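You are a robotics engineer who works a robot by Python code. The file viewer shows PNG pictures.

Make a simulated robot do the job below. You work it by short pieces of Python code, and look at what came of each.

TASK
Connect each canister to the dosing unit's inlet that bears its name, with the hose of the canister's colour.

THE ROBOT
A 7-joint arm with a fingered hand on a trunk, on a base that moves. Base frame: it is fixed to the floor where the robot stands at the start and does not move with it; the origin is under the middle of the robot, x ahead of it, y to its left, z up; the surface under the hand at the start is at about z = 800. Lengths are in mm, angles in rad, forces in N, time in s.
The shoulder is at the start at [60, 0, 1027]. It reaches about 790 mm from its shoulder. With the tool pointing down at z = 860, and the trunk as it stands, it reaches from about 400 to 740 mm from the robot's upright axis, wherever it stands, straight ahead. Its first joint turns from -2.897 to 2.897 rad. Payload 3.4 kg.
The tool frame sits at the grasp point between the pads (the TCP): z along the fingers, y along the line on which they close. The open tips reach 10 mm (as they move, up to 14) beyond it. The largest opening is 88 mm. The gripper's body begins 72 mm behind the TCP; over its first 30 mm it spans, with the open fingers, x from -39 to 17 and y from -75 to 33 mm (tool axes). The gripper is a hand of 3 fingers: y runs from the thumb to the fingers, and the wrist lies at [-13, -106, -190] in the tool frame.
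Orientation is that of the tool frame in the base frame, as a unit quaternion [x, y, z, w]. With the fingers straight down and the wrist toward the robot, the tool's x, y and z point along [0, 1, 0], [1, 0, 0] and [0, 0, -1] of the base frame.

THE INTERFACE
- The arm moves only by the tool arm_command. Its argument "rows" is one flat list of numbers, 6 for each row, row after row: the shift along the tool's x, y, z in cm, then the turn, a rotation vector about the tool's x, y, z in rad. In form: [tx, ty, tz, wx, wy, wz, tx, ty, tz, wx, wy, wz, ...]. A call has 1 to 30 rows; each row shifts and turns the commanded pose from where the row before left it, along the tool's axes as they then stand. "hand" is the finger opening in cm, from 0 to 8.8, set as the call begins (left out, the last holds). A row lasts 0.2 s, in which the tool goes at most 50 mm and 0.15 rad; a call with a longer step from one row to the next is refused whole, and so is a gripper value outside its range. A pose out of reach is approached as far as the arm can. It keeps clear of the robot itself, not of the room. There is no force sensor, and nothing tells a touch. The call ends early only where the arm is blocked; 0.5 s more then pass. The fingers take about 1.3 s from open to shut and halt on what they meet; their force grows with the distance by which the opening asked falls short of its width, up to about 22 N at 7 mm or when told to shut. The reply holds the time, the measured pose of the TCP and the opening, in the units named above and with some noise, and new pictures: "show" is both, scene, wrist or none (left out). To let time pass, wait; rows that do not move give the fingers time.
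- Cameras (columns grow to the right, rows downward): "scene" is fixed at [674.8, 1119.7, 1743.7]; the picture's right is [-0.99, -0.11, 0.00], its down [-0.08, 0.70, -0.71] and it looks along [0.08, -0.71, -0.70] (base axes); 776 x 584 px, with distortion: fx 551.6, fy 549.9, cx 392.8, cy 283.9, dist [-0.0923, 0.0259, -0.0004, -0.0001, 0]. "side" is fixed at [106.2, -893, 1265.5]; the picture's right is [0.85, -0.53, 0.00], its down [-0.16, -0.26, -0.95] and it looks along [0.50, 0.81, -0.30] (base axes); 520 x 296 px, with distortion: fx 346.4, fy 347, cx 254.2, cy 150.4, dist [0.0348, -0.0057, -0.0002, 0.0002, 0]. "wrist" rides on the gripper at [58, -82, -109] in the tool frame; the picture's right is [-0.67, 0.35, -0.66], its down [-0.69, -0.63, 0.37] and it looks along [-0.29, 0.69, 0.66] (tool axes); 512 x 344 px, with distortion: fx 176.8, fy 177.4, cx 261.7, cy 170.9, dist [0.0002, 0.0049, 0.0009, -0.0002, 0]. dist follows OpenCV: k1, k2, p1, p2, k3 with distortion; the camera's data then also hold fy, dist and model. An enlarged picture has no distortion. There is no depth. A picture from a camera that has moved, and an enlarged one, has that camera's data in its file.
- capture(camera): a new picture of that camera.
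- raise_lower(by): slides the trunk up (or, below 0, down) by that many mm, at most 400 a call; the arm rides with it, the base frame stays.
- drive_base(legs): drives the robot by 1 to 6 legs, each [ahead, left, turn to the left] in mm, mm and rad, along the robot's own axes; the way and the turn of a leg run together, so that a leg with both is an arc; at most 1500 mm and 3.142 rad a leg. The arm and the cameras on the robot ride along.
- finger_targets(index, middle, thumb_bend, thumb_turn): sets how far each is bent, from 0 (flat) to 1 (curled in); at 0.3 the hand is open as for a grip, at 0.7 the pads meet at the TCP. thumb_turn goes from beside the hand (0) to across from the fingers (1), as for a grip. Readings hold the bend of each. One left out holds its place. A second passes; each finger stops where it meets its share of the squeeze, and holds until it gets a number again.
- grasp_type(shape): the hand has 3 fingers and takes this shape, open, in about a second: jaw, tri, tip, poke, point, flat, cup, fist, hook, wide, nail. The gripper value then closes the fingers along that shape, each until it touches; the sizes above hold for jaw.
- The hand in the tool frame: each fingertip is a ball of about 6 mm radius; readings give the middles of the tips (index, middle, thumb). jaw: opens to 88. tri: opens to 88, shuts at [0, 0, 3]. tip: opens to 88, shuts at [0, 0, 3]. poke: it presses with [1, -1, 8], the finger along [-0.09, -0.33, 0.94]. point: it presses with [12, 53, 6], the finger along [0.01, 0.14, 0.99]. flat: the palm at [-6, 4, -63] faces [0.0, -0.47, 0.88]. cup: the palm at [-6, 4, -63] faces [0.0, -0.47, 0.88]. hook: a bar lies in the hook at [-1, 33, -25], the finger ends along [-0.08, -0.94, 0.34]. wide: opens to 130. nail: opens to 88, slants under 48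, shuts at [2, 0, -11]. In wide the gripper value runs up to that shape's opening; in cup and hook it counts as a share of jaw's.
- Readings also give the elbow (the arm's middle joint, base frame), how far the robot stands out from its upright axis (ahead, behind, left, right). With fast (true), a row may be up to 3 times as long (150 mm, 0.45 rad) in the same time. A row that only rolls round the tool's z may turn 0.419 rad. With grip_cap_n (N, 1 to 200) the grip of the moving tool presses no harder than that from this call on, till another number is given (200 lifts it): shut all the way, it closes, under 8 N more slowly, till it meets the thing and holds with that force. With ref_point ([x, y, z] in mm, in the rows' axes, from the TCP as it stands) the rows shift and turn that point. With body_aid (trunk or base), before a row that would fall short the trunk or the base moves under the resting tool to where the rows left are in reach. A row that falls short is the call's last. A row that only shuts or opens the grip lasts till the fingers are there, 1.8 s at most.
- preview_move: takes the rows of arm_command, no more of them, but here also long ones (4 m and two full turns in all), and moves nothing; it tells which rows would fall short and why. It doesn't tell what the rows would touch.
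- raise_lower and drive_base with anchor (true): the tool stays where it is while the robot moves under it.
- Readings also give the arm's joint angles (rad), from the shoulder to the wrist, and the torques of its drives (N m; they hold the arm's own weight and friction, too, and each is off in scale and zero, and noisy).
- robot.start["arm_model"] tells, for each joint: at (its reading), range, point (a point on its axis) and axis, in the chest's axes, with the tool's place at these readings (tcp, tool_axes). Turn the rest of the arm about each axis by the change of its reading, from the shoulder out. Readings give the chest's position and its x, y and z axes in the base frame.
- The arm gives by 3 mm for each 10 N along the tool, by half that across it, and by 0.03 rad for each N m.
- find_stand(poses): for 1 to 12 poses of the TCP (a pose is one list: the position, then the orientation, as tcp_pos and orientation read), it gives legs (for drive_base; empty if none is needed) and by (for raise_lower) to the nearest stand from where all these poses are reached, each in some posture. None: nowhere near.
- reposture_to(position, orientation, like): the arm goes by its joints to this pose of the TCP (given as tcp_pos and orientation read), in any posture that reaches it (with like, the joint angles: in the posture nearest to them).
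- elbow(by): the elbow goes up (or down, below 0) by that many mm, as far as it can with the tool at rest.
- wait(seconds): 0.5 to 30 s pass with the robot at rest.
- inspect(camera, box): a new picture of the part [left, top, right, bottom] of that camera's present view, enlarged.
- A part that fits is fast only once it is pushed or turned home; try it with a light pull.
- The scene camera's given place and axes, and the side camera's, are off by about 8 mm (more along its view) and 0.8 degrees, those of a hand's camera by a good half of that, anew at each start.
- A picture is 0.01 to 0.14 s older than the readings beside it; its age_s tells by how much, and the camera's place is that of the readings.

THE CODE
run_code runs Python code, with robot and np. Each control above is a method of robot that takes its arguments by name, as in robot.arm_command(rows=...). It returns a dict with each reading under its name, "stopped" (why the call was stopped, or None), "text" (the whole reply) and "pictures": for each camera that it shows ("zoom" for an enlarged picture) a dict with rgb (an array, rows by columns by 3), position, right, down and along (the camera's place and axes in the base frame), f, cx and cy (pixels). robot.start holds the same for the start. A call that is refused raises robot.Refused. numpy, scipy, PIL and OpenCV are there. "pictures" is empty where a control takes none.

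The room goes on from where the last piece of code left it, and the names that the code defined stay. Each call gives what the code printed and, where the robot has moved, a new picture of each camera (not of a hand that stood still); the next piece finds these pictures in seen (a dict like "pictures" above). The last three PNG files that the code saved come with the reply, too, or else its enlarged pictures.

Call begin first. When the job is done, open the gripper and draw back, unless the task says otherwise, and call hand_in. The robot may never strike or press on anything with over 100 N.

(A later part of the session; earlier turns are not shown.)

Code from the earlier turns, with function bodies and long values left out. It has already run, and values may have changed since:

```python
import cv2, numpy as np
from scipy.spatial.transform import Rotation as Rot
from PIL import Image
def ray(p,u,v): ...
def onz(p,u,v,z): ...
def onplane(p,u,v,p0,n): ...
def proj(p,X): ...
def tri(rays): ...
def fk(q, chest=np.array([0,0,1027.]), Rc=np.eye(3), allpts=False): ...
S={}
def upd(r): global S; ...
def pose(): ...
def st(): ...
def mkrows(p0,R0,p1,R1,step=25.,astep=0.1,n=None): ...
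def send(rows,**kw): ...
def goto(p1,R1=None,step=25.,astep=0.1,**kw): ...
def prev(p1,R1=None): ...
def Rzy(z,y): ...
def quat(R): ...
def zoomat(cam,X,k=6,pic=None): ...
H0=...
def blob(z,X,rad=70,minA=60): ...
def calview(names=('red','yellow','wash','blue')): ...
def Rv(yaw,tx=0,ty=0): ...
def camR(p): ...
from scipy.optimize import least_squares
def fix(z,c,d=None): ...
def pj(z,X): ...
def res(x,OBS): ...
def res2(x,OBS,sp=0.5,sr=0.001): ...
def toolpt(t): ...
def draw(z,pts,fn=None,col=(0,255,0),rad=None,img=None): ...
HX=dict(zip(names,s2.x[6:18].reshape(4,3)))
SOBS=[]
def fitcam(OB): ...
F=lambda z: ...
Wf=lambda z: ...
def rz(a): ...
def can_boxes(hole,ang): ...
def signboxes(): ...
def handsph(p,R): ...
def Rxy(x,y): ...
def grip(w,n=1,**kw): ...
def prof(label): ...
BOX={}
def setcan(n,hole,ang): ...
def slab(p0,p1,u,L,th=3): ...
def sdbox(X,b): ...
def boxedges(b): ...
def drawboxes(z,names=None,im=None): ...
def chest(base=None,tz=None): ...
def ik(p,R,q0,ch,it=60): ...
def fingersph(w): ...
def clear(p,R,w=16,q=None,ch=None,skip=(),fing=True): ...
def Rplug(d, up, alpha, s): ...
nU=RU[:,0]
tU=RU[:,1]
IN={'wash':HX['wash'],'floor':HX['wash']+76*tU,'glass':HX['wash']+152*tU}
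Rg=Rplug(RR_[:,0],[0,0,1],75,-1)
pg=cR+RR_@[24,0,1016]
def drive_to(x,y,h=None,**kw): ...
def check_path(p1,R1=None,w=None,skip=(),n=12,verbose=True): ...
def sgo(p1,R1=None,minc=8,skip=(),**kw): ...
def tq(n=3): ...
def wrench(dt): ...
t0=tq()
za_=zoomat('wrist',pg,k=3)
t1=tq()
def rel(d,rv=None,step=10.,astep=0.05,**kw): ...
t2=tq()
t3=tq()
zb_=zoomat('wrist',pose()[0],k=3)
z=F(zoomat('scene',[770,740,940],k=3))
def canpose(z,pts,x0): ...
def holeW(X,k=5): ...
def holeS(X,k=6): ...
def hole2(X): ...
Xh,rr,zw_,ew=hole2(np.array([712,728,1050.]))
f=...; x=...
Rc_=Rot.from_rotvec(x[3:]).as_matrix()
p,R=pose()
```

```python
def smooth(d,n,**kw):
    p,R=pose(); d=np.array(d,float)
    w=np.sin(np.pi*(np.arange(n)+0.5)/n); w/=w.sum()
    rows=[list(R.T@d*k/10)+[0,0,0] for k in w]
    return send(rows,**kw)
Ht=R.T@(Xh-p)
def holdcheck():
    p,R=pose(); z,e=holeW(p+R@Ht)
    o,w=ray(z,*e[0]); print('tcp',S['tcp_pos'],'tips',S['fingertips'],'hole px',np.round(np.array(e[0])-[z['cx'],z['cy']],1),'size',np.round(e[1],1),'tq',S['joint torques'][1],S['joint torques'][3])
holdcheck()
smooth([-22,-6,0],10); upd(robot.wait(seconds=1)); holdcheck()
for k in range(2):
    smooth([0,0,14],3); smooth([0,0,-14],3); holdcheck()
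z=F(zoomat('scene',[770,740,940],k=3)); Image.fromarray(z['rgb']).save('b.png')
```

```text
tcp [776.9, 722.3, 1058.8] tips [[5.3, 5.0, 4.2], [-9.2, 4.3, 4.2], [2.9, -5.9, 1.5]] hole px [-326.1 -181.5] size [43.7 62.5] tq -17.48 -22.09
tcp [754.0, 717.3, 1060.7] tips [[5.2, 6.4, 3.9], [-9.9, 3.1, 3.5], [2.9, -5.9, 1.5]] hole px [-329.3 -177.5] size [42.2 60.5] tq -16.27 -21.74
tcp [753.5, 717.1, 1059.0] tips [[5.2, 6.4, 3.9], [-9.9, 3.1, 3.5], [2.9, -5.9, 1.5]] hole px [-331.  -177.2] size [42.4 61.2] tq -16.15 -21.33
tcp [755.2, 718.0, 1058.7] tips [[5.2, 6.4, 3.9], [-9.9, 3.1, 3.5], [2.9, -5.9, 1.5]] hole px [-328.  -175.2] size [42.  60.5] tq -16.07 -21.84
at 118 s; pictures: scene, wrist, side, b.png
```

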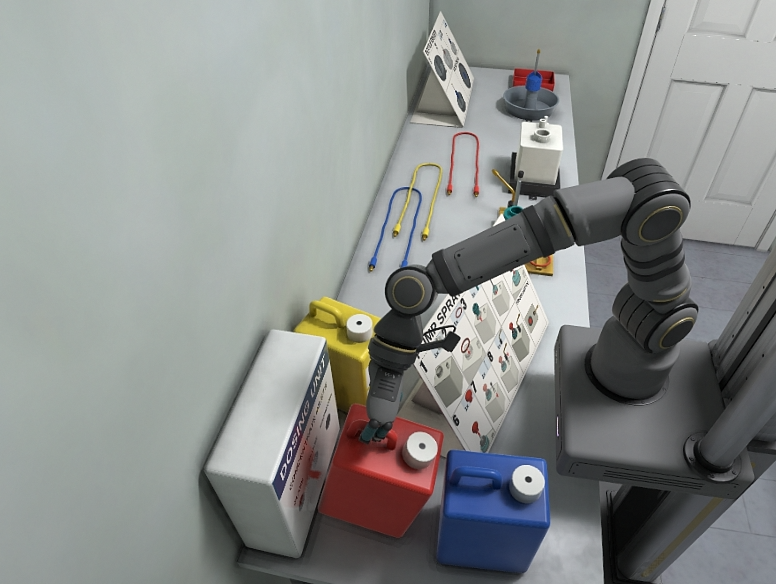

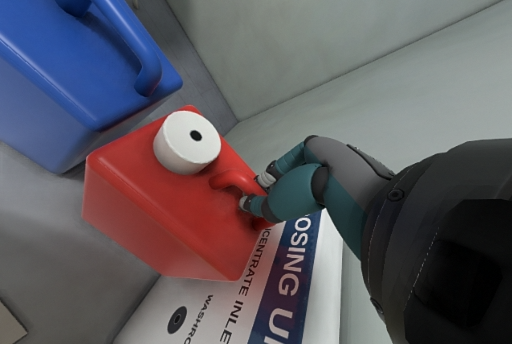

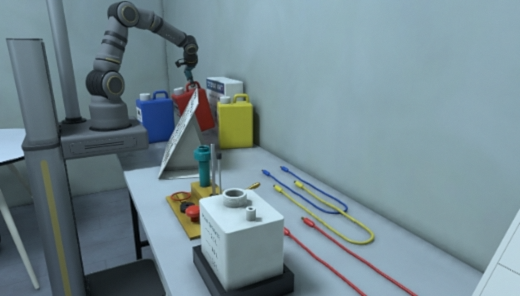

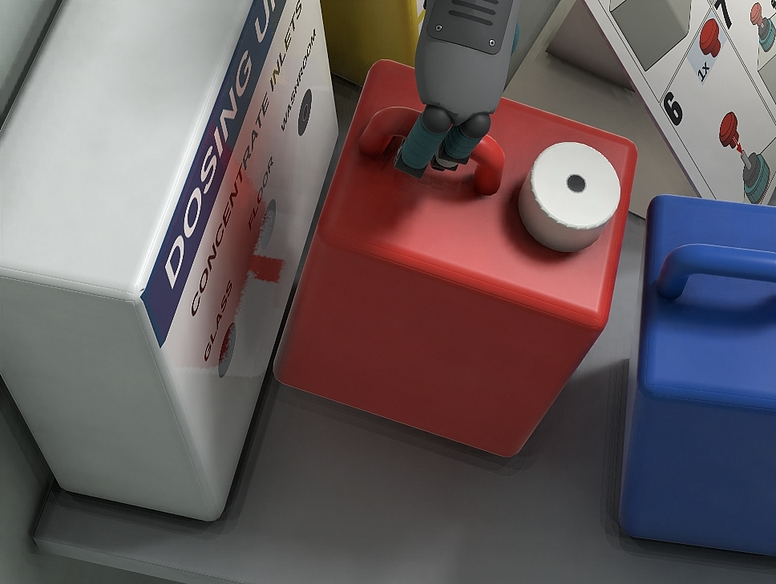

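```python
p,R=pose()
for tgt in ([758,705,1295],[640,670,1295]): print(prev(tgt)[:100])
smooth([5,-8,118],20); holdcheck()
if abs(S['fingertips'][2][1])<8.5:
    smooth([0,-8,118],20); holdcheck()
st()
```

```text
every row is in reach
fingertips at the last pose, as now bent (base frame): [[753.0, 710.0, 1290.0]
every row is in reach
fingertips at the last pose, as now bent (base frame): [[634.0, 675.0, 1290.0]
tcp [759.5, 707.6, 1177.2] tips [[5.2, 6.4, 3.9], [-9.9, 3.1, 3.5], [2.9, -5.9, 1.5]] hole px [-331.2 -177.7] size [41.8 60.5] tq -15.84 -22.88
tcp [760.4, 701.6, 1296.0] tips [[5.2, 6.4, 3.9], [-9.9, 3.1, 3.5], [2.9, -5.9, 1.5]] hole px [-330.1 -175.5] size [40.6 59.3] tq -16.25 -20.33
t 126.8 p [ 760.4  701.6 1296. ] x [-0.965  0.07  -0.254] y [0.072 0.997 0.001] z [ 0.253 -0.017 -0.967] w 0.0 
  q [-0.56, 0.367, -0.34, 0.871, 0.682, 1.494, -1.299] base [263.2, 492.7, -0.078] trunk [-585.0, 5.0] elbow [440.0, 532.5, 1345.3]
at 127 s; pictures: scene, wrist, side, 293_zoom.png, 296_zoom.png
```

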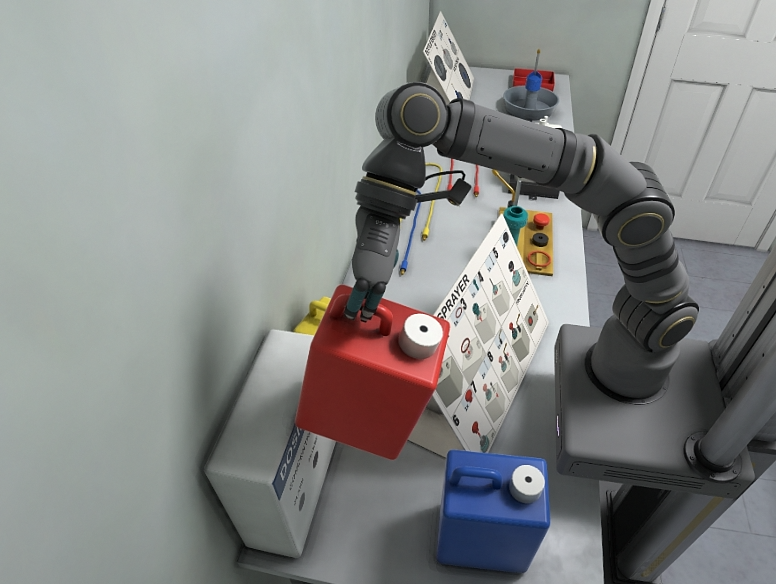

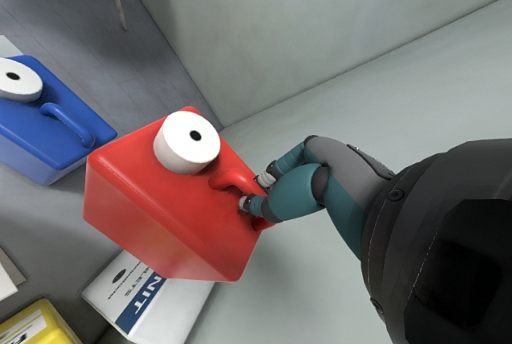

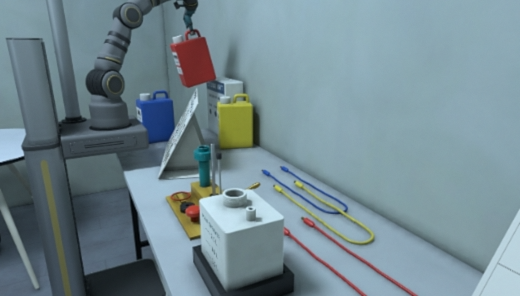

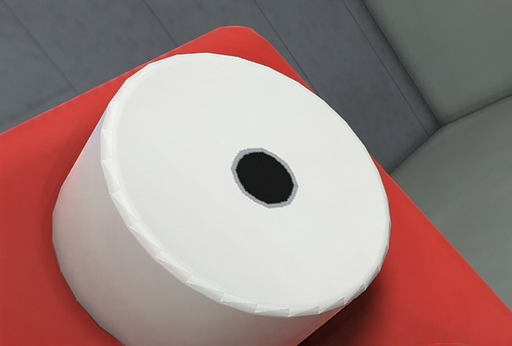

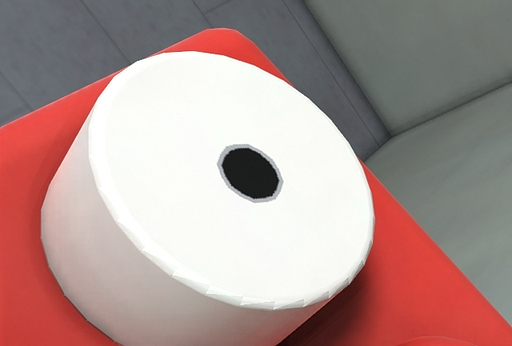

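```python
p,R=pose(); smooth(np.array([600,672,1296])-p,24); holdcheck()
drive_to(130,490,anchor=True); holdcheck(); st()
```

```text
tcp [597.5, 672.9, 1294.7] tips [[5.2, 6.4, 3.9], [-9.9, 3.1, 3.5], [3.9, -5.4, 2.2]] hole px [-327.3 -179.8] size [40.4 58.8] tq -8.48 -22.0
base [135.7, 489.5, -0.078] tcp [601.7, 674.5, 1294.5]
tcp [601.7, 674.5, 1294.5] tips [[5.5, 6.2, 5.1], [-12.1, 3.4, 2.6], [3.9, -5.4, 2.2]] hole px [-334.  -182.9] size [40.7 59.2] tq -14.98 -20.51
t 135.9 p [ 601.7  674.5 1294.5] x [-0.964  0.066 -0.256] y [0.068 0.998 0.001] z [ 0.255 -0.017 -0.967] w 0.0 
  q [-0.578, 0.188, -0.342, 1.114, 0.632, 1.445, -1.36] base [135.7, 489.5, -0.078] trunk [-587.0, 3.0] elbow [270.6, 515.6, 1365.3]
at 136 s; pictures: scene, wrist, side, 300_zoom.png, 303_zoom.png
```

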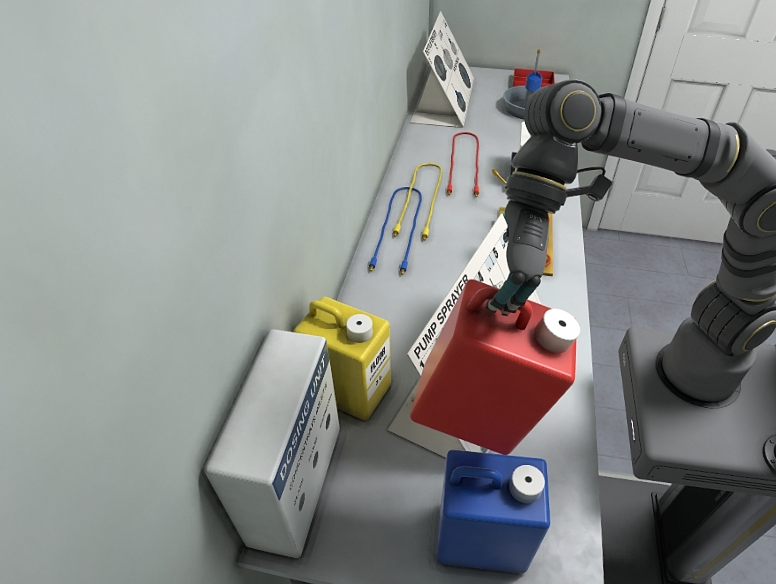

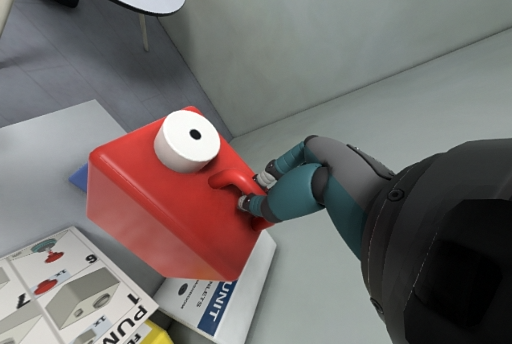

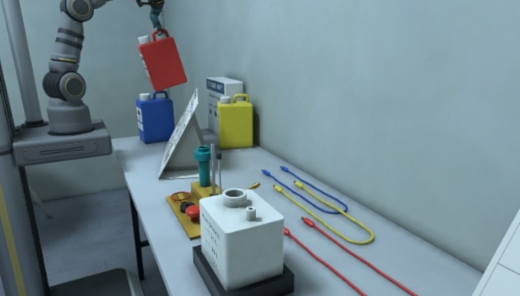

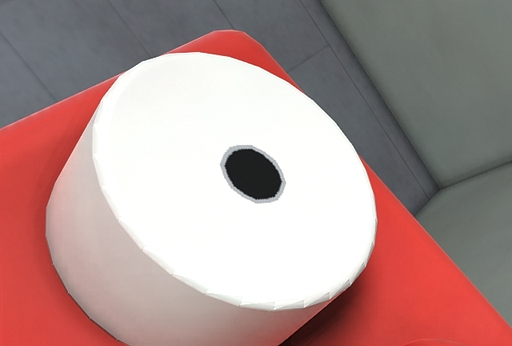

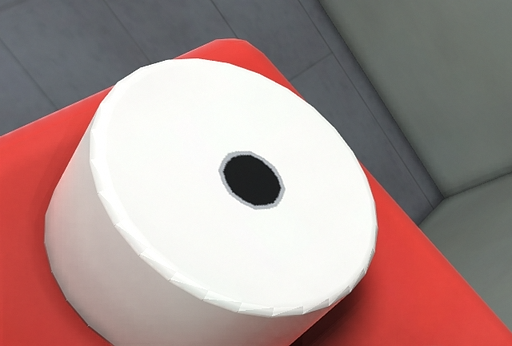

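```python
drive_to(90,490,anchor=True)
p,R=pose(); smooth(np.array([454,635,1296])-p,22); holdcheck()
print(prev([454,635,1040])[:200])
p,R=pose(); smooth([0,0,-110],16); holdcheck(); st()
p,R=pose(); Xh,rr,zw_,ew=hole2(p+R@Ht); print(Xh,rr)
z=F(zoomat('scene',[480,640,1000],k=2.5)); Image.fromarray(z['rgb']).save('b.png')
```

```text
base [90.2, 485.4, -0.073] tcp [604.4, 674.5, 1293.5]
tcp [452.0, 634.2, 1296.8] tips [[5.5, 6.2, 5.1], [-11.3, 3.2, 2.9], [3.9, -5.4, 2.2]] hole px [-334.6 -185.6] size [40.1 59.9] tq -9.54 -21.12
every row is in reach
fingertips at the last pose, as now bent (base frame): [[450.0, 641.0, 1034.0], [467.0, 637.0, 1039.0], [451.0, 629.0, 1036.0]]
tcp [452.4, 632.4, 1185.3] tips [[5.5, 6.2, 5.1], [-11.3, 3.2, 2.9], [5.0, -5.6, 1.5]] hole px [-333.4 -188.8] size [40.8 59.9] tq -8.85 -22.31
t 145.5 p [ 452.4  632.4 1185.3] x [-0.964  0.068 -0.256] y [ 0.071  0.997 -0.001] z [ 0.255 -0.019 -0.967] w 0.0 
  q [-0.583, -0.346, -0.264, 2.002, 0.513, 1.086, -1.501] base [90.4, 485.4, -0.073] trunk [-587.0, 3.0] elbow [105.4, 446.6, 1371.8]
[ 381.113  644.044 1169.447] [0.13453178416135028, 0.134531784161419]
at 146 s; pictures: scene, wrist, side, b.png
```

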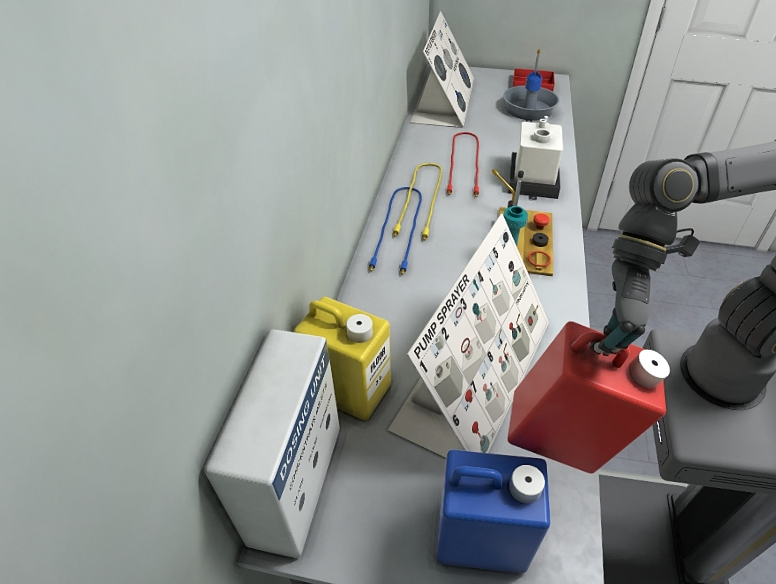

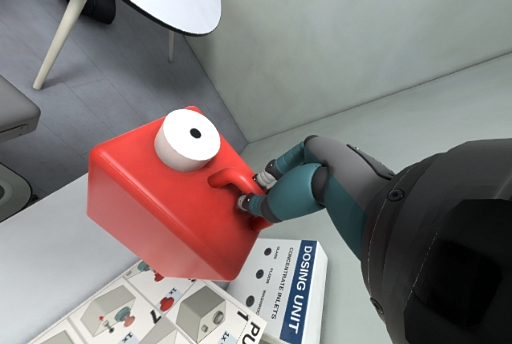

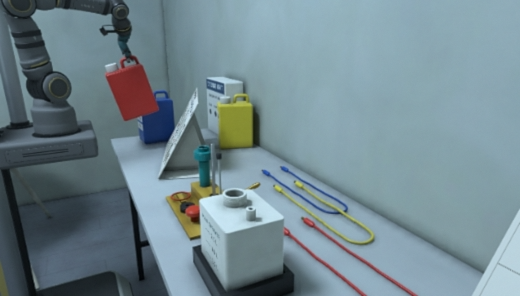

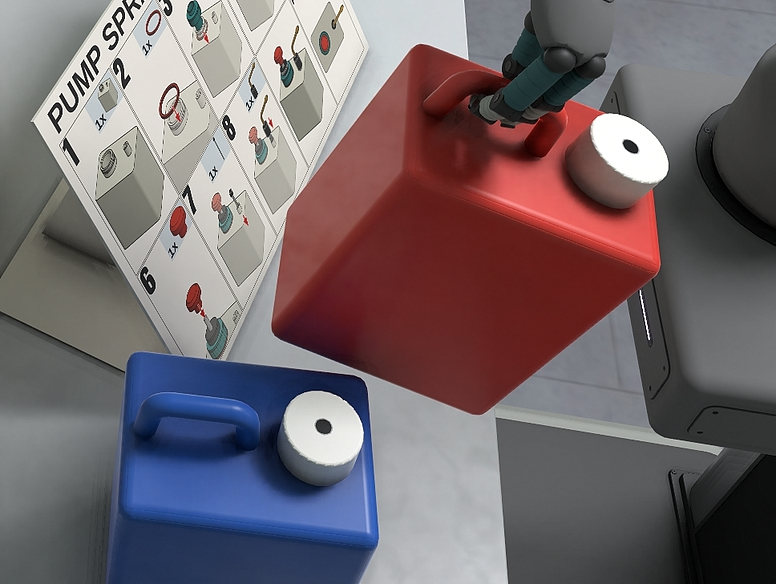

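```python
x,f=canpose(z,[(zw_,(-41,0,225),ew[0]),(z,(-41,0,225),(630,145)),(z,(-73,48,2),(481,413)),(z,(73,48,2),(273,333)),(z,(-73,48,198),(659,272)),(z,(73,-48,198),(415,46))],np.r_[460,635,960,0,-0.17,-0.08])
print(x,f); Rc_=Rot.from_rotvec(x[3:]).as_matrix()
cor=[x[:3]+Rc_@np.array(m) for m in [(75,50,0),(75,-50,0),(-75,50,0),(-75,-50,0)]]
print('corners',np.round(cor)); p,R=pose(); tin=Rc_.T@(p-x[:3]); print('tcp in canister',tin)
print([sdbox(c*[1,1,0]+[0,0,803],BOX['sign']) for c in cor],[sdbox(c*[1,1,0]+[0,0,900],BOX['blue']) for c in cor])
```

```text
[475.485 632.701 959.124  -0.01   -0.247  -0.161] [ 0.352  1.155 -0.67   6.211  1.066  0.129 -1.654 -0.676  3.253 -4.27   1.863 -0.423]
corners [[555. 670. 978.]
 [539. 572. 977.]
 [412. 694. 941.]
 [396. 595. 940.]]
tcp in canister [ 33.311  -1.785 224.89 ]
[array([41.163]), array([10.235]), array([174.11]), array([152.073])] [array([32.414]), array([131.441]), array([86.425]), array([148.983])]
at 146 s; pictures: none, as the robot has not moved
```

```python
rel([-7,3,0],rv=[0,0,0.07],step=2,astep=0.012)
p,R=pose(); smooth([0,0,1056-p[2]],18); holdcheck()
p,R=pose(); smooth([0,0,1044-p[2]],6); holdcheck()
dirx=rz(-5)[:,0]
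def arc(th): 
    th=np.radians(th); return dirx*(108.3*np.cos(th)-225*np.sin(th))+np.array([0,0,108.3*np.sin(th)+225*np.cos(th)])
p,R=pose(); ths=np.linspace(14.1,6,12)
send([list(R.T@(arc(b)-arc(a))/10)+[0,0,0] for a,b in zip(ths[:-1],ths[1:])]); holdcheck()
z=F(zoomat('scene',[480,640,950],k=2.5)); Image.fromarray(z['rgb']).save('b.png')
```

```text
tcp [445.2, 635.2, 1056.8] tips [[5.5, 6.2, 5.1], [-11.3, 3.2, 2.9], [5.0, -5.6, 1.5]] hole px [-333.3 -189.4] size [39.7 58.9] tq -9.09 -19.94
tcp [447.0, 636.8, 1045.8] tips [[5.5, 6.2, 5.1], [-11.3, 3.2, 2.9], [5.0, -5.6, 1.5]] hole px [-333.6 -189.2] size [39.7 59.1] tq -9.33 -18.91
tcp [480.0, 633.7, 1036.2] tips [[5.5, 6.2, 5.1], [-12.5, 4.4, 4.1], [5.0, -5.6, 1.5]] hole px [-305.7 -215.7] size [41.9 62.6] tq -8.29 -15.33
at 156 s; pictures: scene, wrist, side, b.png
```

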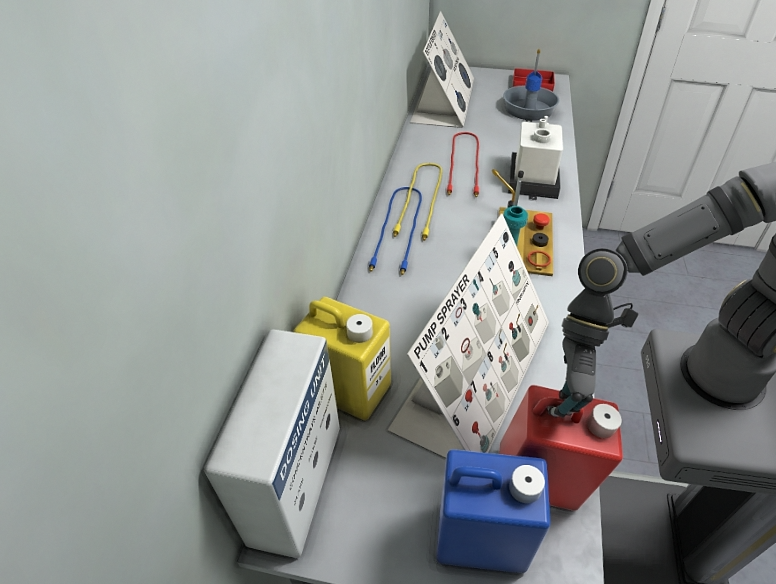

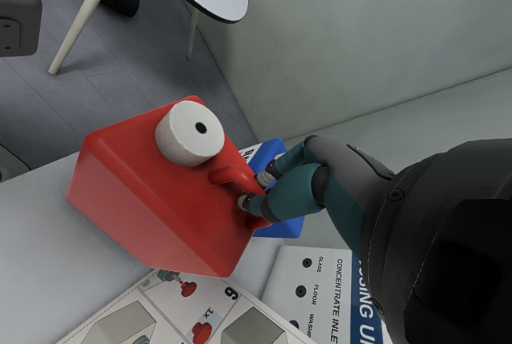

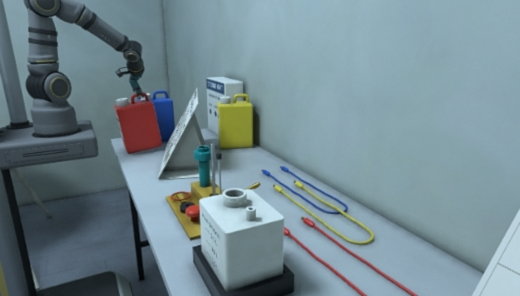

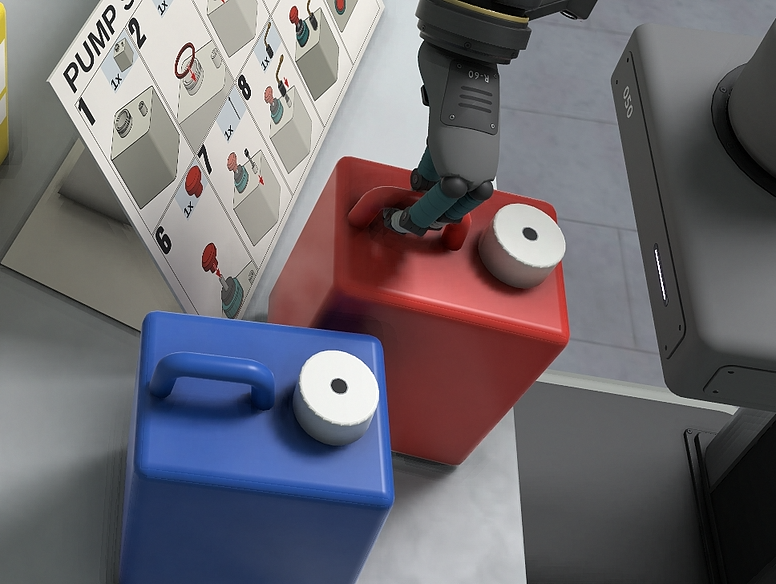

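```python
p,R=pose(); ths=np.linspace(6,0,10)
send([list(R.T@(arc(b)-arc(a))/10)+[0,0,0] for a,b in zip(ths[:-1],ths[1:])]); holdcheck()
rel([0,0,-4],step=1.5); holdcheck()
p,R=pose(); Xh,rr,zw_,ew=hole2(p+R@Ht+[0,0,8]); print(Xh,rr)
z=F(zoomat('scene',[480,640,950],k=2.5)); Image.fromarray(z['rgb']).save('b.png')
```

```text
tcp [503.6, 632.2, 1025.4] tips [[5.6, 5.6, 4.9], [-11.7, 4.8, 3.4], [4.0, -5.7, 2.5]] hole px [-272.1 -231.6] size [41.6 63.5] tq -8.02 -12.58
tcp [505.0, 630.7, 1024.9] tips [[5.6, 5.6, 4.9], [-11.7, 4.8, 3.4], [4.0, -5.7, 2.5]] hole px [-267.2 -234. ] size [42.3 64.8] tq -6.1 -8.25
[ 431.844  637.815 1026.832] [0.28270474638062837, 0.2827047463805757]
at 159 s; pictures: scene, wrist, side, b.png
```

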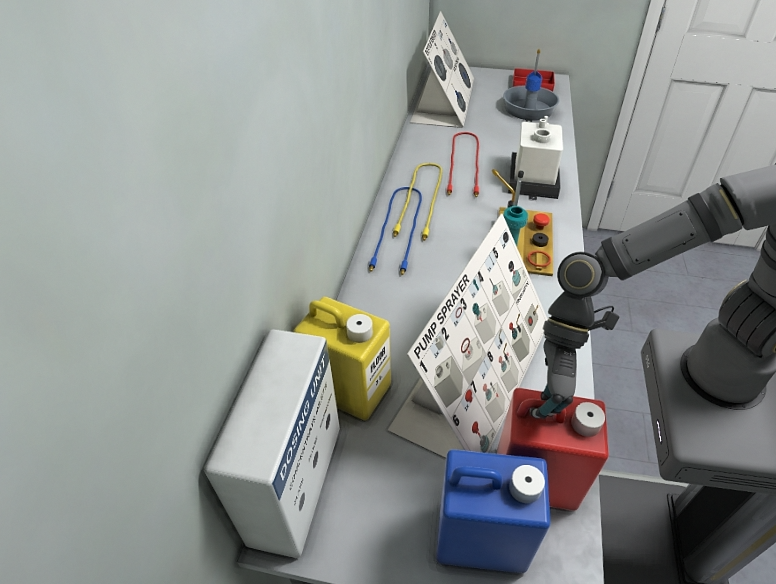

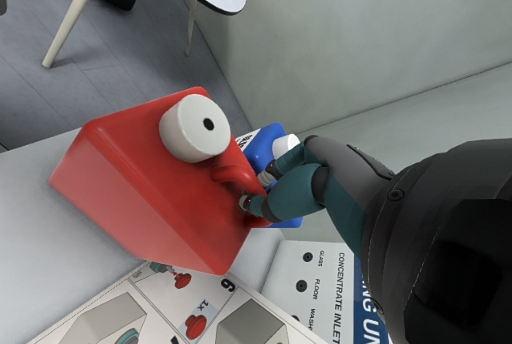

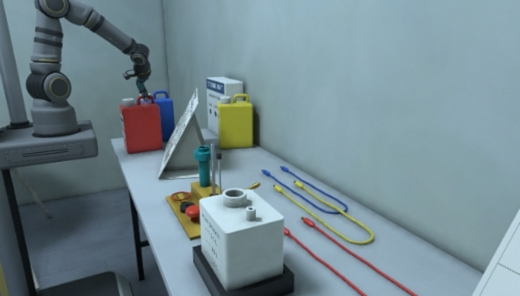

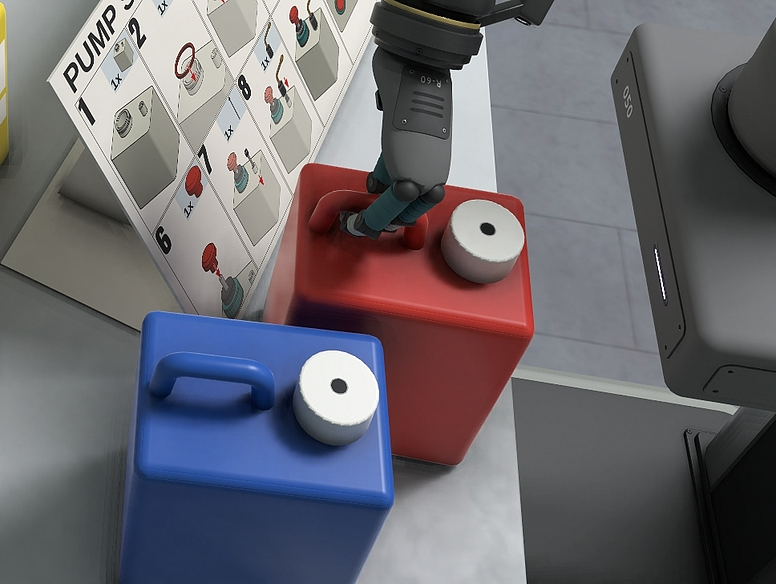

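```python
rel([0,0,-4],step=1.5); print(S['tcp_pos'],S['joint torques'])
grip(44); st()
rel([0,0,25],step=8); rel([0,0,100],step=25); st()
Xh,rr,zw_,ew=hole2(np.array([432,638,1025.])); print(Xh,rr)
HX0={k:v.copy() for k,v in HX.items()}
HX['red']=Xh.copy(); setcan('red',Xh,-5)
zz=F(robot.inspect(camera='scene',box=[280,300,640,584])['pictures']['zoom'])
Image.fromarray(drawboxes(zz,['red','red_handle','blue','sign'])).save('a.png')
zi=F(zoomat('scene',IN['floor'],k=5)); Image.fromarray(draw(zi,list(IN.values()))).save('b.png')
```

```text
[505.5, 631.6, 1021.5] [-1.44, -5.07, 0.94, -5.11, 0.42, 1.64, 0.09]
t 162.5 p [ 504.   630.4 1016.4] x [-0.967  0.002 -0.254] y [ 0.002  1.    -0.002] z [ 0.254 -0.002 -0.967] w 42.7 
  q [-0.616, 0.094, -0.426, 2.159, 0.967, 0.822, -2.194] base [90.4, 485.4, -0.073] trunk [-587.0, 3.0] elbow [204.3, 500.5, 1369.6]
t 165.0 p [ 504.9  630.5 1141.2] x [-0.967 -0.    -0.254] y [ 0.     1.    -0.002] z [ 0.254 -0.002 -0.967] w 42.7 
  q [-0.616, -0.089, -0.393, 1.916, 0.663, 1.063, -1.773] base [90.4, 485.4, -0.073] trunk [-587.0, 3.0] elbow [166.5, 476.2, 1377.7]
[ 433.079  637.552 1026.32 ] [0.07837709899236767, 0.07837709899227936]
at 165 s; pictures: scene, wrist, side, a.png, b.png
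```

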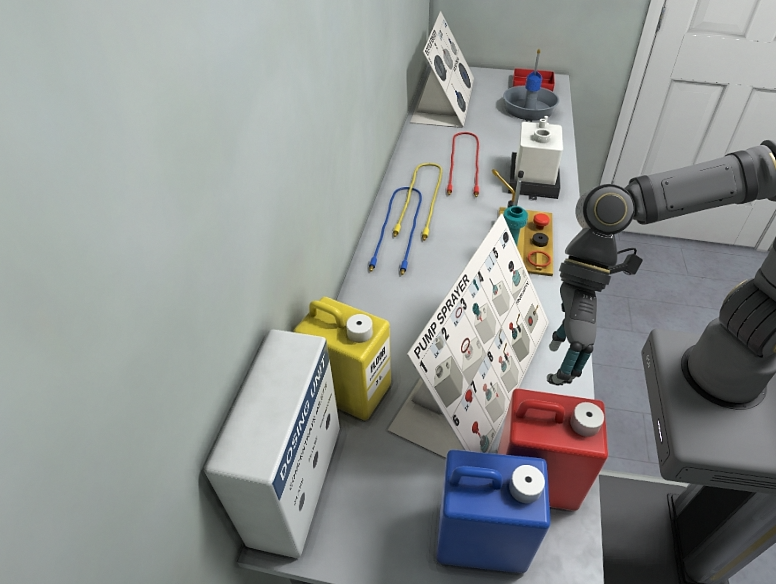

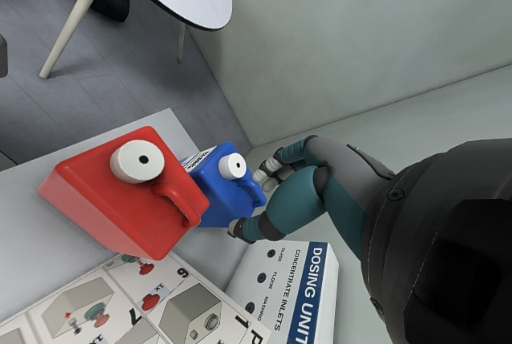

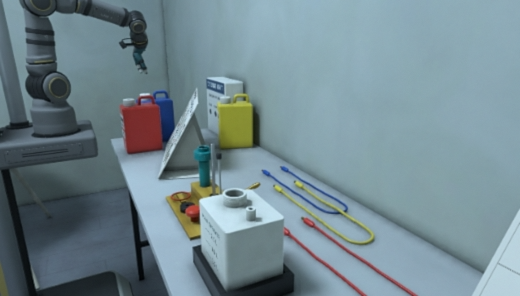

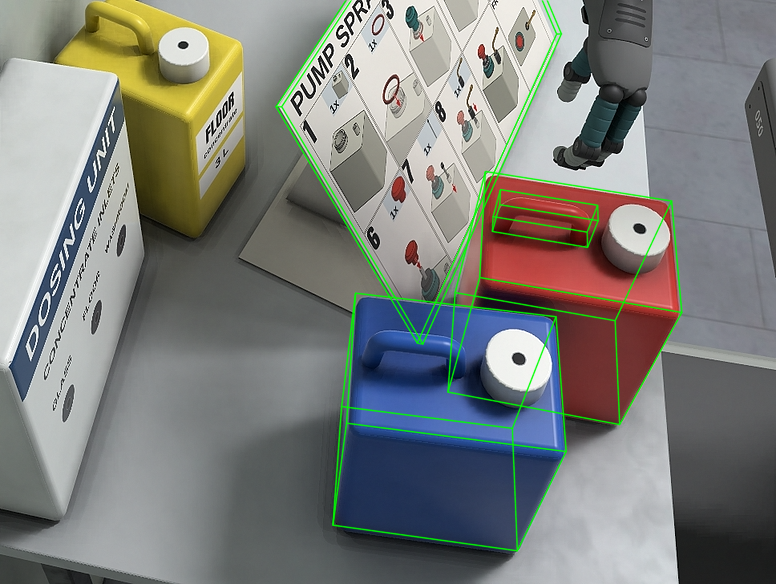

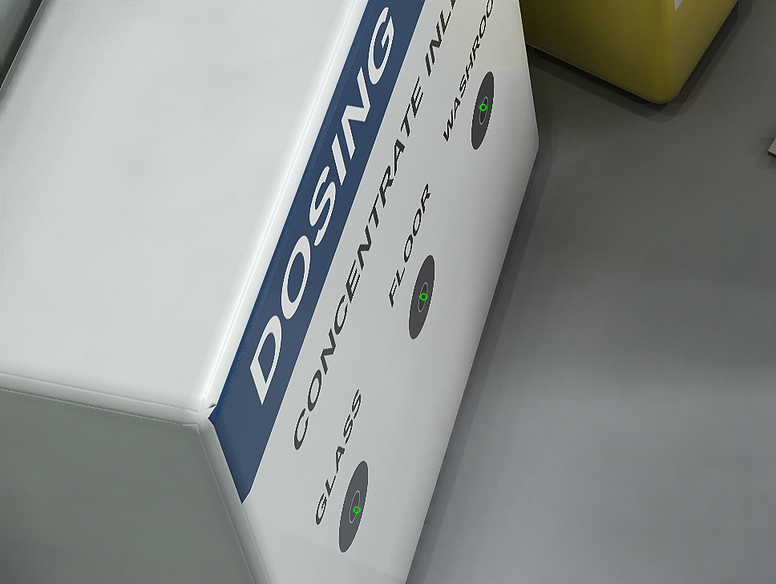

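```python
rel([0,0,60],step=25)
drive_to(182,515,-0.085)
def upv(roll): return np.array([0,0,1.])*np.cos(np.radians(roll))+tU*np.sin(np.radians(roll))
Rn=Rv(0); grip(16)
sgo([620,640,1220],Rn)
sgo([680,690,1180],Rv(-10))
H0.update(IN); H0['red']=HX['red']; H0['blue']=HX['blue']; H0['yellow']=HX['yellow']
def blob2(z,X,rad=60,minA=400):
    g=cv2.GaussianBlur(cv2.cvtColor(z['rgb'],cv2.COLOR_RGB2GRAY).astype(np.float32),(0,0),0.8)
    u,v=proj(z,X)[0]; d=(X-z['position'])@z['along']; Rp=13*z['f']/d
    y0,y1,x0,x1=[int(max(0,t)) for t in (v-1.5*Rp,v+1.5*Rp,u-1.5*Rp,u+1.5*Rp)]
    lo,hi=np.percentile(g[y0:y1,x0:x1],[4,75]); best=None
    for th in (lo+0.55*(hi-lo),lo+0.4*(hi-lo),lo+0.7*(hi-lo)):
        cs,_=cv2.findContours((g<th).astype(np.uint8),cv2.RETR_EXTERNAL,cv2.CHAIN_APPROX_NONE)
        for c in cs:
            A=cv2.contourArea(c)
            if A<minA or len(c)<20: continue
            e=cv2.fitEllipse(c)
            if abs(np.pi*e[1][0]*e[1][1]/4/A-1)>0.02 or not(1.4*Rp<max(e[1])<4*Rp): continue
            if np.hypot(e[0][0]-u,e[0][1]-v)<rad: return e,c[:,0,:].astype(float)
    return None
def disc_on_plane(z,c,p0,n):
    P=np.array([onplane(z,u,v,p0,n) for u,v in c[::3]])
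    a=np.cross([0,0,1],n);b=np.array([0,0,1.]); xy=np.stack([(P-p0)@a,(P-p0)@b],1)
    A=np.c_[2*xy,np.ones(len(xy))]; s=np.linalg.lstsq(A,(xy**2).sum(1),rcond=None)[0]
    r=np.sqrt(s[2]+s[0]**2+s[1]**2)
    return p0+a*s[0]+b*s[1], r, np.std(np.linalg.norm(xy-s[:2],axis=1))
IOBS=[]
def inview():
    pic=robot.capture(camera='wrist')['pictures']['wrist']
    for n,X in IN.items():
        if (X-pic['position'])@pic['along']<30: continue
        u,v=proj(Wf(pic),X)[0]
        if not(15<u<497 and 15<v<329): continue
        z=zoomat('wrist',X,pic=Wf(pic),k=5); b=blob2(Wf(z),X)
        if b:
            c,r_,sd=disc_on_plane(Wf(z),b[1],X,nU); print(n,c-X,round(r_,2),round(sd,2))
            IOBS.append((n,z,proj(Wf(z),c)[0],S['clock']))
inview()
for n,X in IN.items():
    z=zoomat('scene',X); b=blob2(F(z),X)
    if b:
        c,r_,sd=disc_on_plane(F(z),b[1],X,nU); print('scene',n,c-X,r_,sd); SOBS.append((n,z,proj(F(z),c)[0]))
```

```text
base [179.9, 515.2, -0.091] tcp [596.8, 656.4, 1200.6]
path clearance (149, 'red', 'upper', np.float64(0.08)) ik 0.0 [-0.28 -0.19  0.17  1.76 -0.23  0.97  0.45]
path clearance (145, 'blue_handle', 'f2', np.float64(1.0)) ik 0.0006 [-0.33  0.13  0.28  1.55 -0.52  1.    0.87]
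wash [-0.037 -0.485  0.128] 13.79 0.22
floor [-0.107 -1.396  1.424] 13.71 0.22
glass [-0.212 -2.757  2.651] 13.71 0.15
scene wash [ 0.043  0.565 -1.329] 14.056223198371868 0.3245768442428376
scene floor [0.07  0.912 1.937] 13.970852759781842 0.34750130191881873
scene glass [0.096 1.251 5.556] 14.006446892374825 0.30154029966756724
at 174 s; pictures: scene, wrist, side, 370_zoom.png, 372_zoom.png, 374_zoom.png
```

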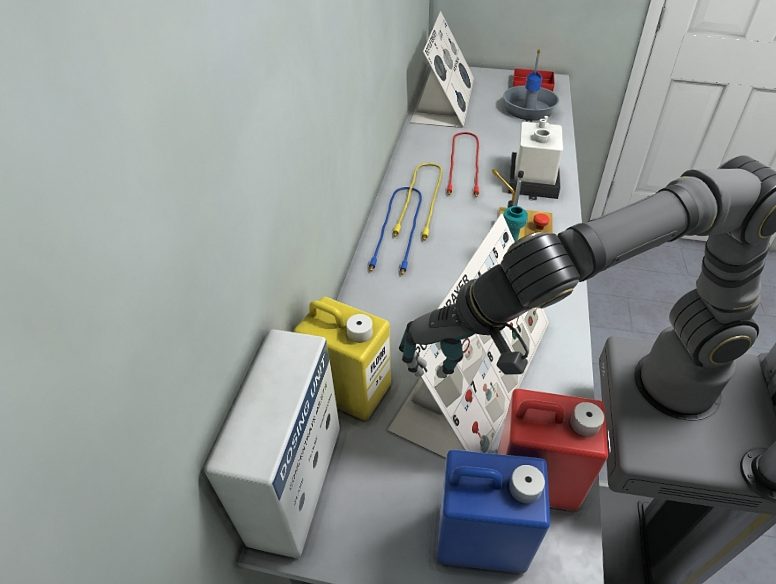

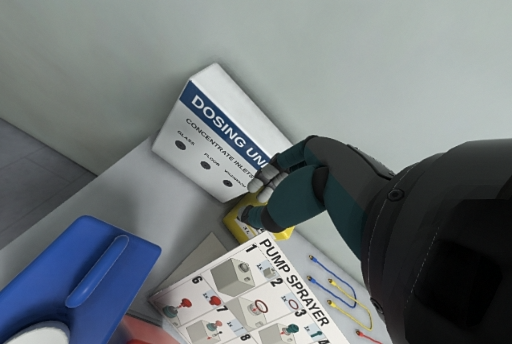

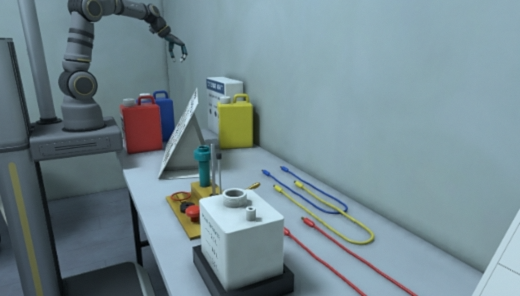

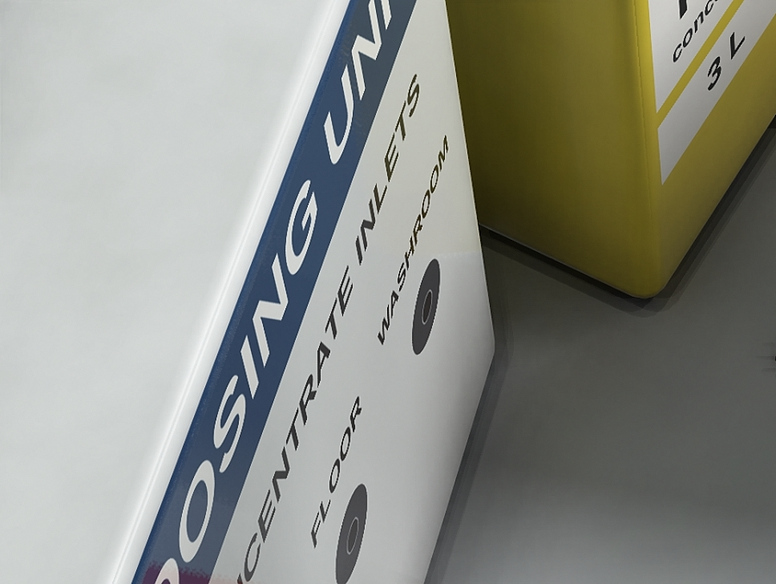

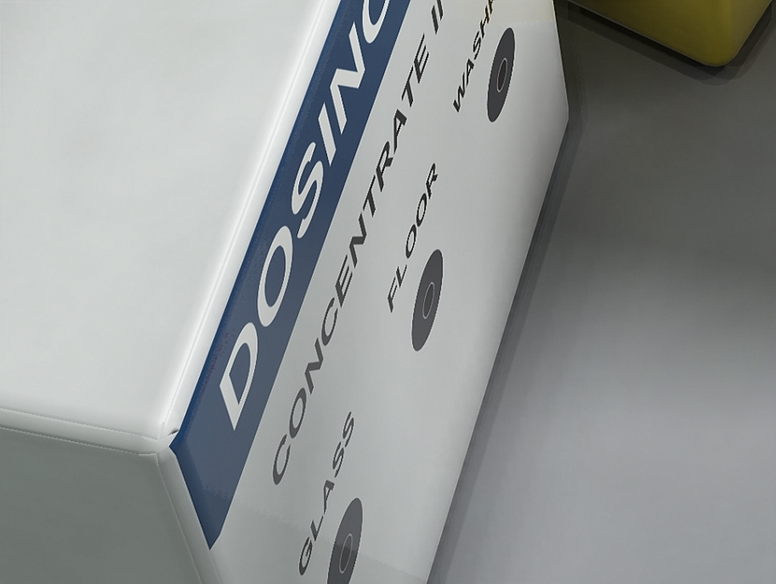

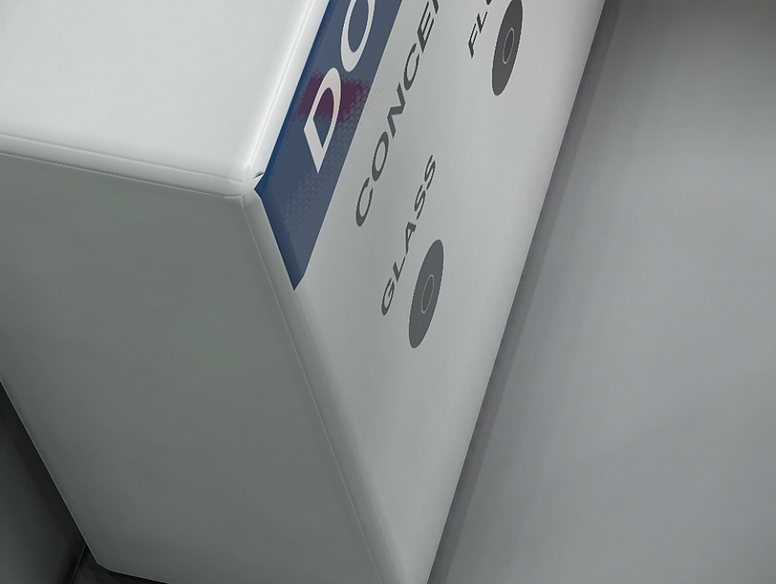

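```python
RU=rz(-5.15); nU=RU[:,0]; tU=RU[:,1]
IN={'wash':HX['wash'].copy(),'floor':HX['wash']+75*tU,'glass':HX['wash']+150*tU}
BOX['unit']=(IN['floor']*[1,1,0]+[0,0,937]+RU@[50,0,0],RU,np.array([50,130,137.]))
ROLL={'glass':-55,'floor':-35,'wash':-15}
Rf_=Rplug(nU,upv(-35),60,1)
Rmid=Rot.from_matrix(np.stack([Rv(-10),Rf_])).mean().as_matrix()
sgo([760,680,1110],Rmid); inview()
sgo(IN['floor']-70*nU+[0,0,120],Rf_); inview()
sgo(IN['floor']-50*nU,Rf_); inview(); st()
```

```text
path clearance (85, 'unit', 'f3', np.float64(1.0)) ik 0.0007 [-0.37  0.42  0.16  1.39 -0.53  0.97  1.72]
wash [-0.017 -0.184  2.708] 13.54 0.32
floor [-0.071 -0.787  1.923] 13.58 0.29
glass [-0.104 -1.152  1.108] 13.73 0.28
path clearance (51, 'sign', 'h0', np.float64(0.83)) ik 0.0007 [-0.48  0.63  0.03  1.32 -0.38  0.9   2.58]
wash [0.206 2.282 6.358] 13.28 0.34
floor [0.084 0.928 5.47 ] 13.67 0.27
glass [-0.043 -0.476  4.708] 13.68 0.23
path clearance (32, 'unit', 'h7', np.float64(1.0)) ik 0.0004 [-0.5   0.91 -0.03  1.28 -0.41  0.68  2.65]
wash [0.095 1.052 1.9  ] 13.61 0.17
floor [-0.006 -0.065  1.566] 13.71 0.14
glass [-0.088 -0.975  1.222] 13.81 0.11
t 180.9 p [807.6 700.2 907.6] x [ 0.838 -0.362  0.407] y [-0.075 -0.817 -0.572] z [ 0.54   0.449 -0.712] w 16.5 
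  q [-0.506, 0.902, -0.044, 1.278, -0.387, 0.679, 2.641] base [179.8, 515.2, -0.091] trunk [-587.0, 3.0] elbow [446.7, 604.1, 1247.3]
at 181 s; pictures: scene, wrist, side, 391_zoom.png, 392_zoom.png, 393_zoom.png
```

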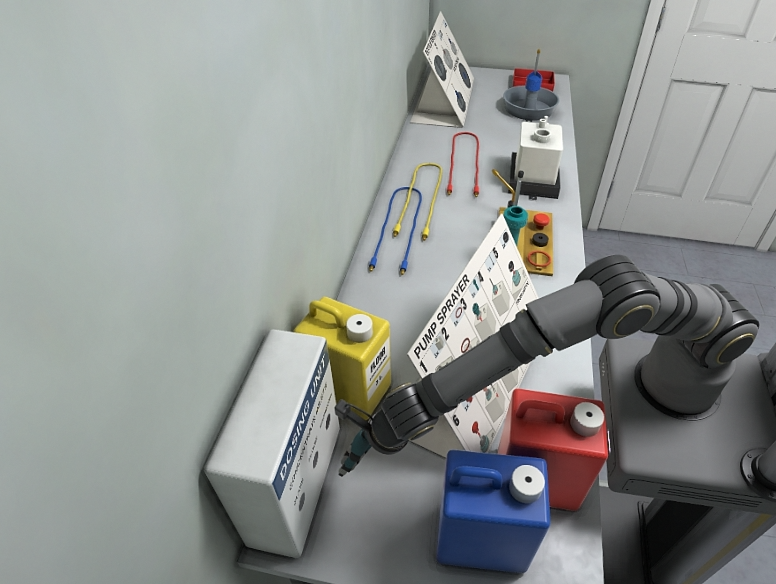

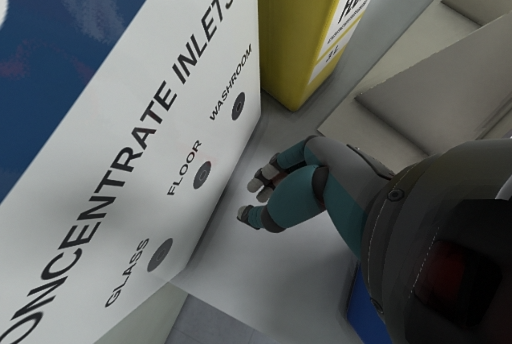

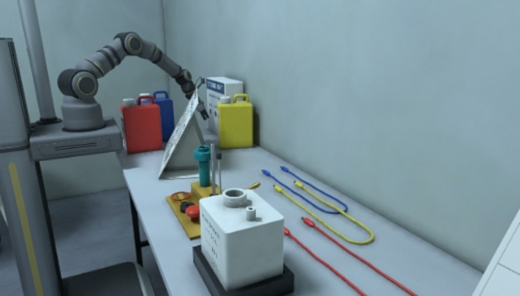

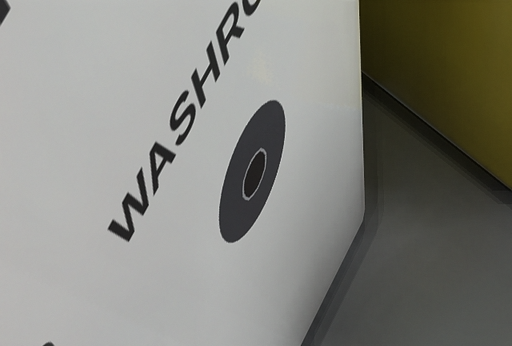

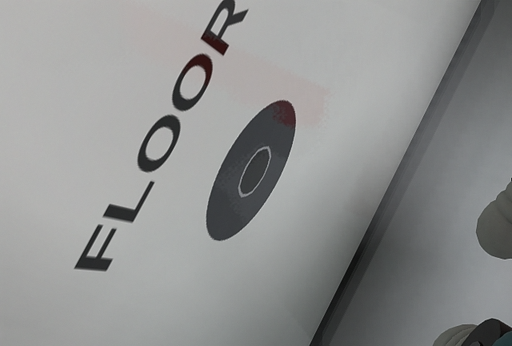

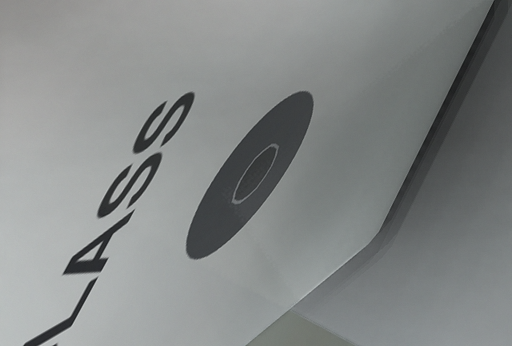

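```python
sgo(IN['glass']-50*nU,Rplug(nU,upv(-55),60,1)); inview(); st()
sgo(IN['floor']-50*nU,Rplug(nU,upv(-25),60,1)); inview()
sgo(IN['wash']-46*nU,Rplug(nU,upv(-12),60,1)); inview(); st()
SC1=robot.capture(camera='scene')['pictures']['scene']; Image.fromarray(zoomat('scene',pose()[0]+[0,0,60],k=3)['rgb']).save('a.png')
sgo(IN['floor']-60*nU,Rf_); sgo(IN['floor']-70*nU+[0,0,120],Rf_); inview(); sgo([760,680,1130],Rmid); inview()
```

```text
path clearance (32, 'unit', 'h7', np.float64(0.75)) ik 0.0007 [-0.4   0.96  0.15  1.24 -0.23  0.48  2.59]
floor [0.082 0.912 1.198] 13.72 0.14
glass [0.031 0.34  1.109] 13.84 0.14
t 182.3 p [818.1 772.7 907.7] x [ 0.821 -0.491  0.291] y [-0.049 -0.569 -0.821] z [ 0.568  0.66  -0.492] w 16.5 
  q [-0.408, 0.956, 0.138, 1.237, -0.209, 0.478, 2.588] base [179.8, 515.2, -0.091] trunk [-587.0, 3.0] elbow [459.6, 592.6, 1237.3]
path clearance (32, 'unit', 'h7', np.float64(0.08)) ik 0.0 [-0.62  0.98 -0.14  1.16 -0.44  0.84  2.67]
wash [0.002 0.018 0.481] 13.71 0.18
floor [-0.033 -0.366 -0.01 ] 13.85 0.14
glass [-0.033 -0.365 -0.608] 13.99 0.1
path clearance (28, 'unit', 'h7', np.float64(0.83)) ik 0.0002 [-0.61  0.95 -0.22  1.25 -0.59  0.88  2.67]
wash [0.015 0.168 2.111] 13.69 0.16
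floor [-0.056 -0.617  1.341] 13.87 0.1
t 185.2 p [807.6 623.9 906.2] x [ 0.854 -0.184  0.487] y [-0.092 -0.974 -0.208] z [ 0.513  0.133 -0.848] w 16.5 
  q [-0.618, 0.96, -0.23, 1.248, -0.574, 0.876, 2.656] base [179.8, 515.2, -0.091] trunk [-587.0, 3.0] elbow [446.3, 624.1, 1235.2]
path clearance (28, 'unit', 'h7', np.float64(0.08)) ik 0.0006 [-0.53  0.87 -0.06  1.34 -0.39  0.65  2.66]
path clearance (42, 'blue', 'h3', np.float64(0.08)) ik 0.0004 [-0.52  0.63 -0.03  1.33 -0.34  0.89  2.56]
wash [0.062 0.686 2.579] 13.47 0.32
floor [0.005 0.056 1.996] 13.81 0.25
glass [-0.05 -0.55  1.36] 13.86 0.26
path clearance (51, 'sign', 'h0', np.float64(0.17)) ik 0.0008 [-0.4   0.41  0.12  1.33 -0.49  1.03  1.67]
wash [-0.047 -0.526  0.877] 13.62 0.3
floor [-0.06  -0.669  0.185] 13.66 0.27
glass [-0.043 -0.477 -0.615] 13.74 0.27
at 191 s; pictures: scene, wrist, side, a.png
```

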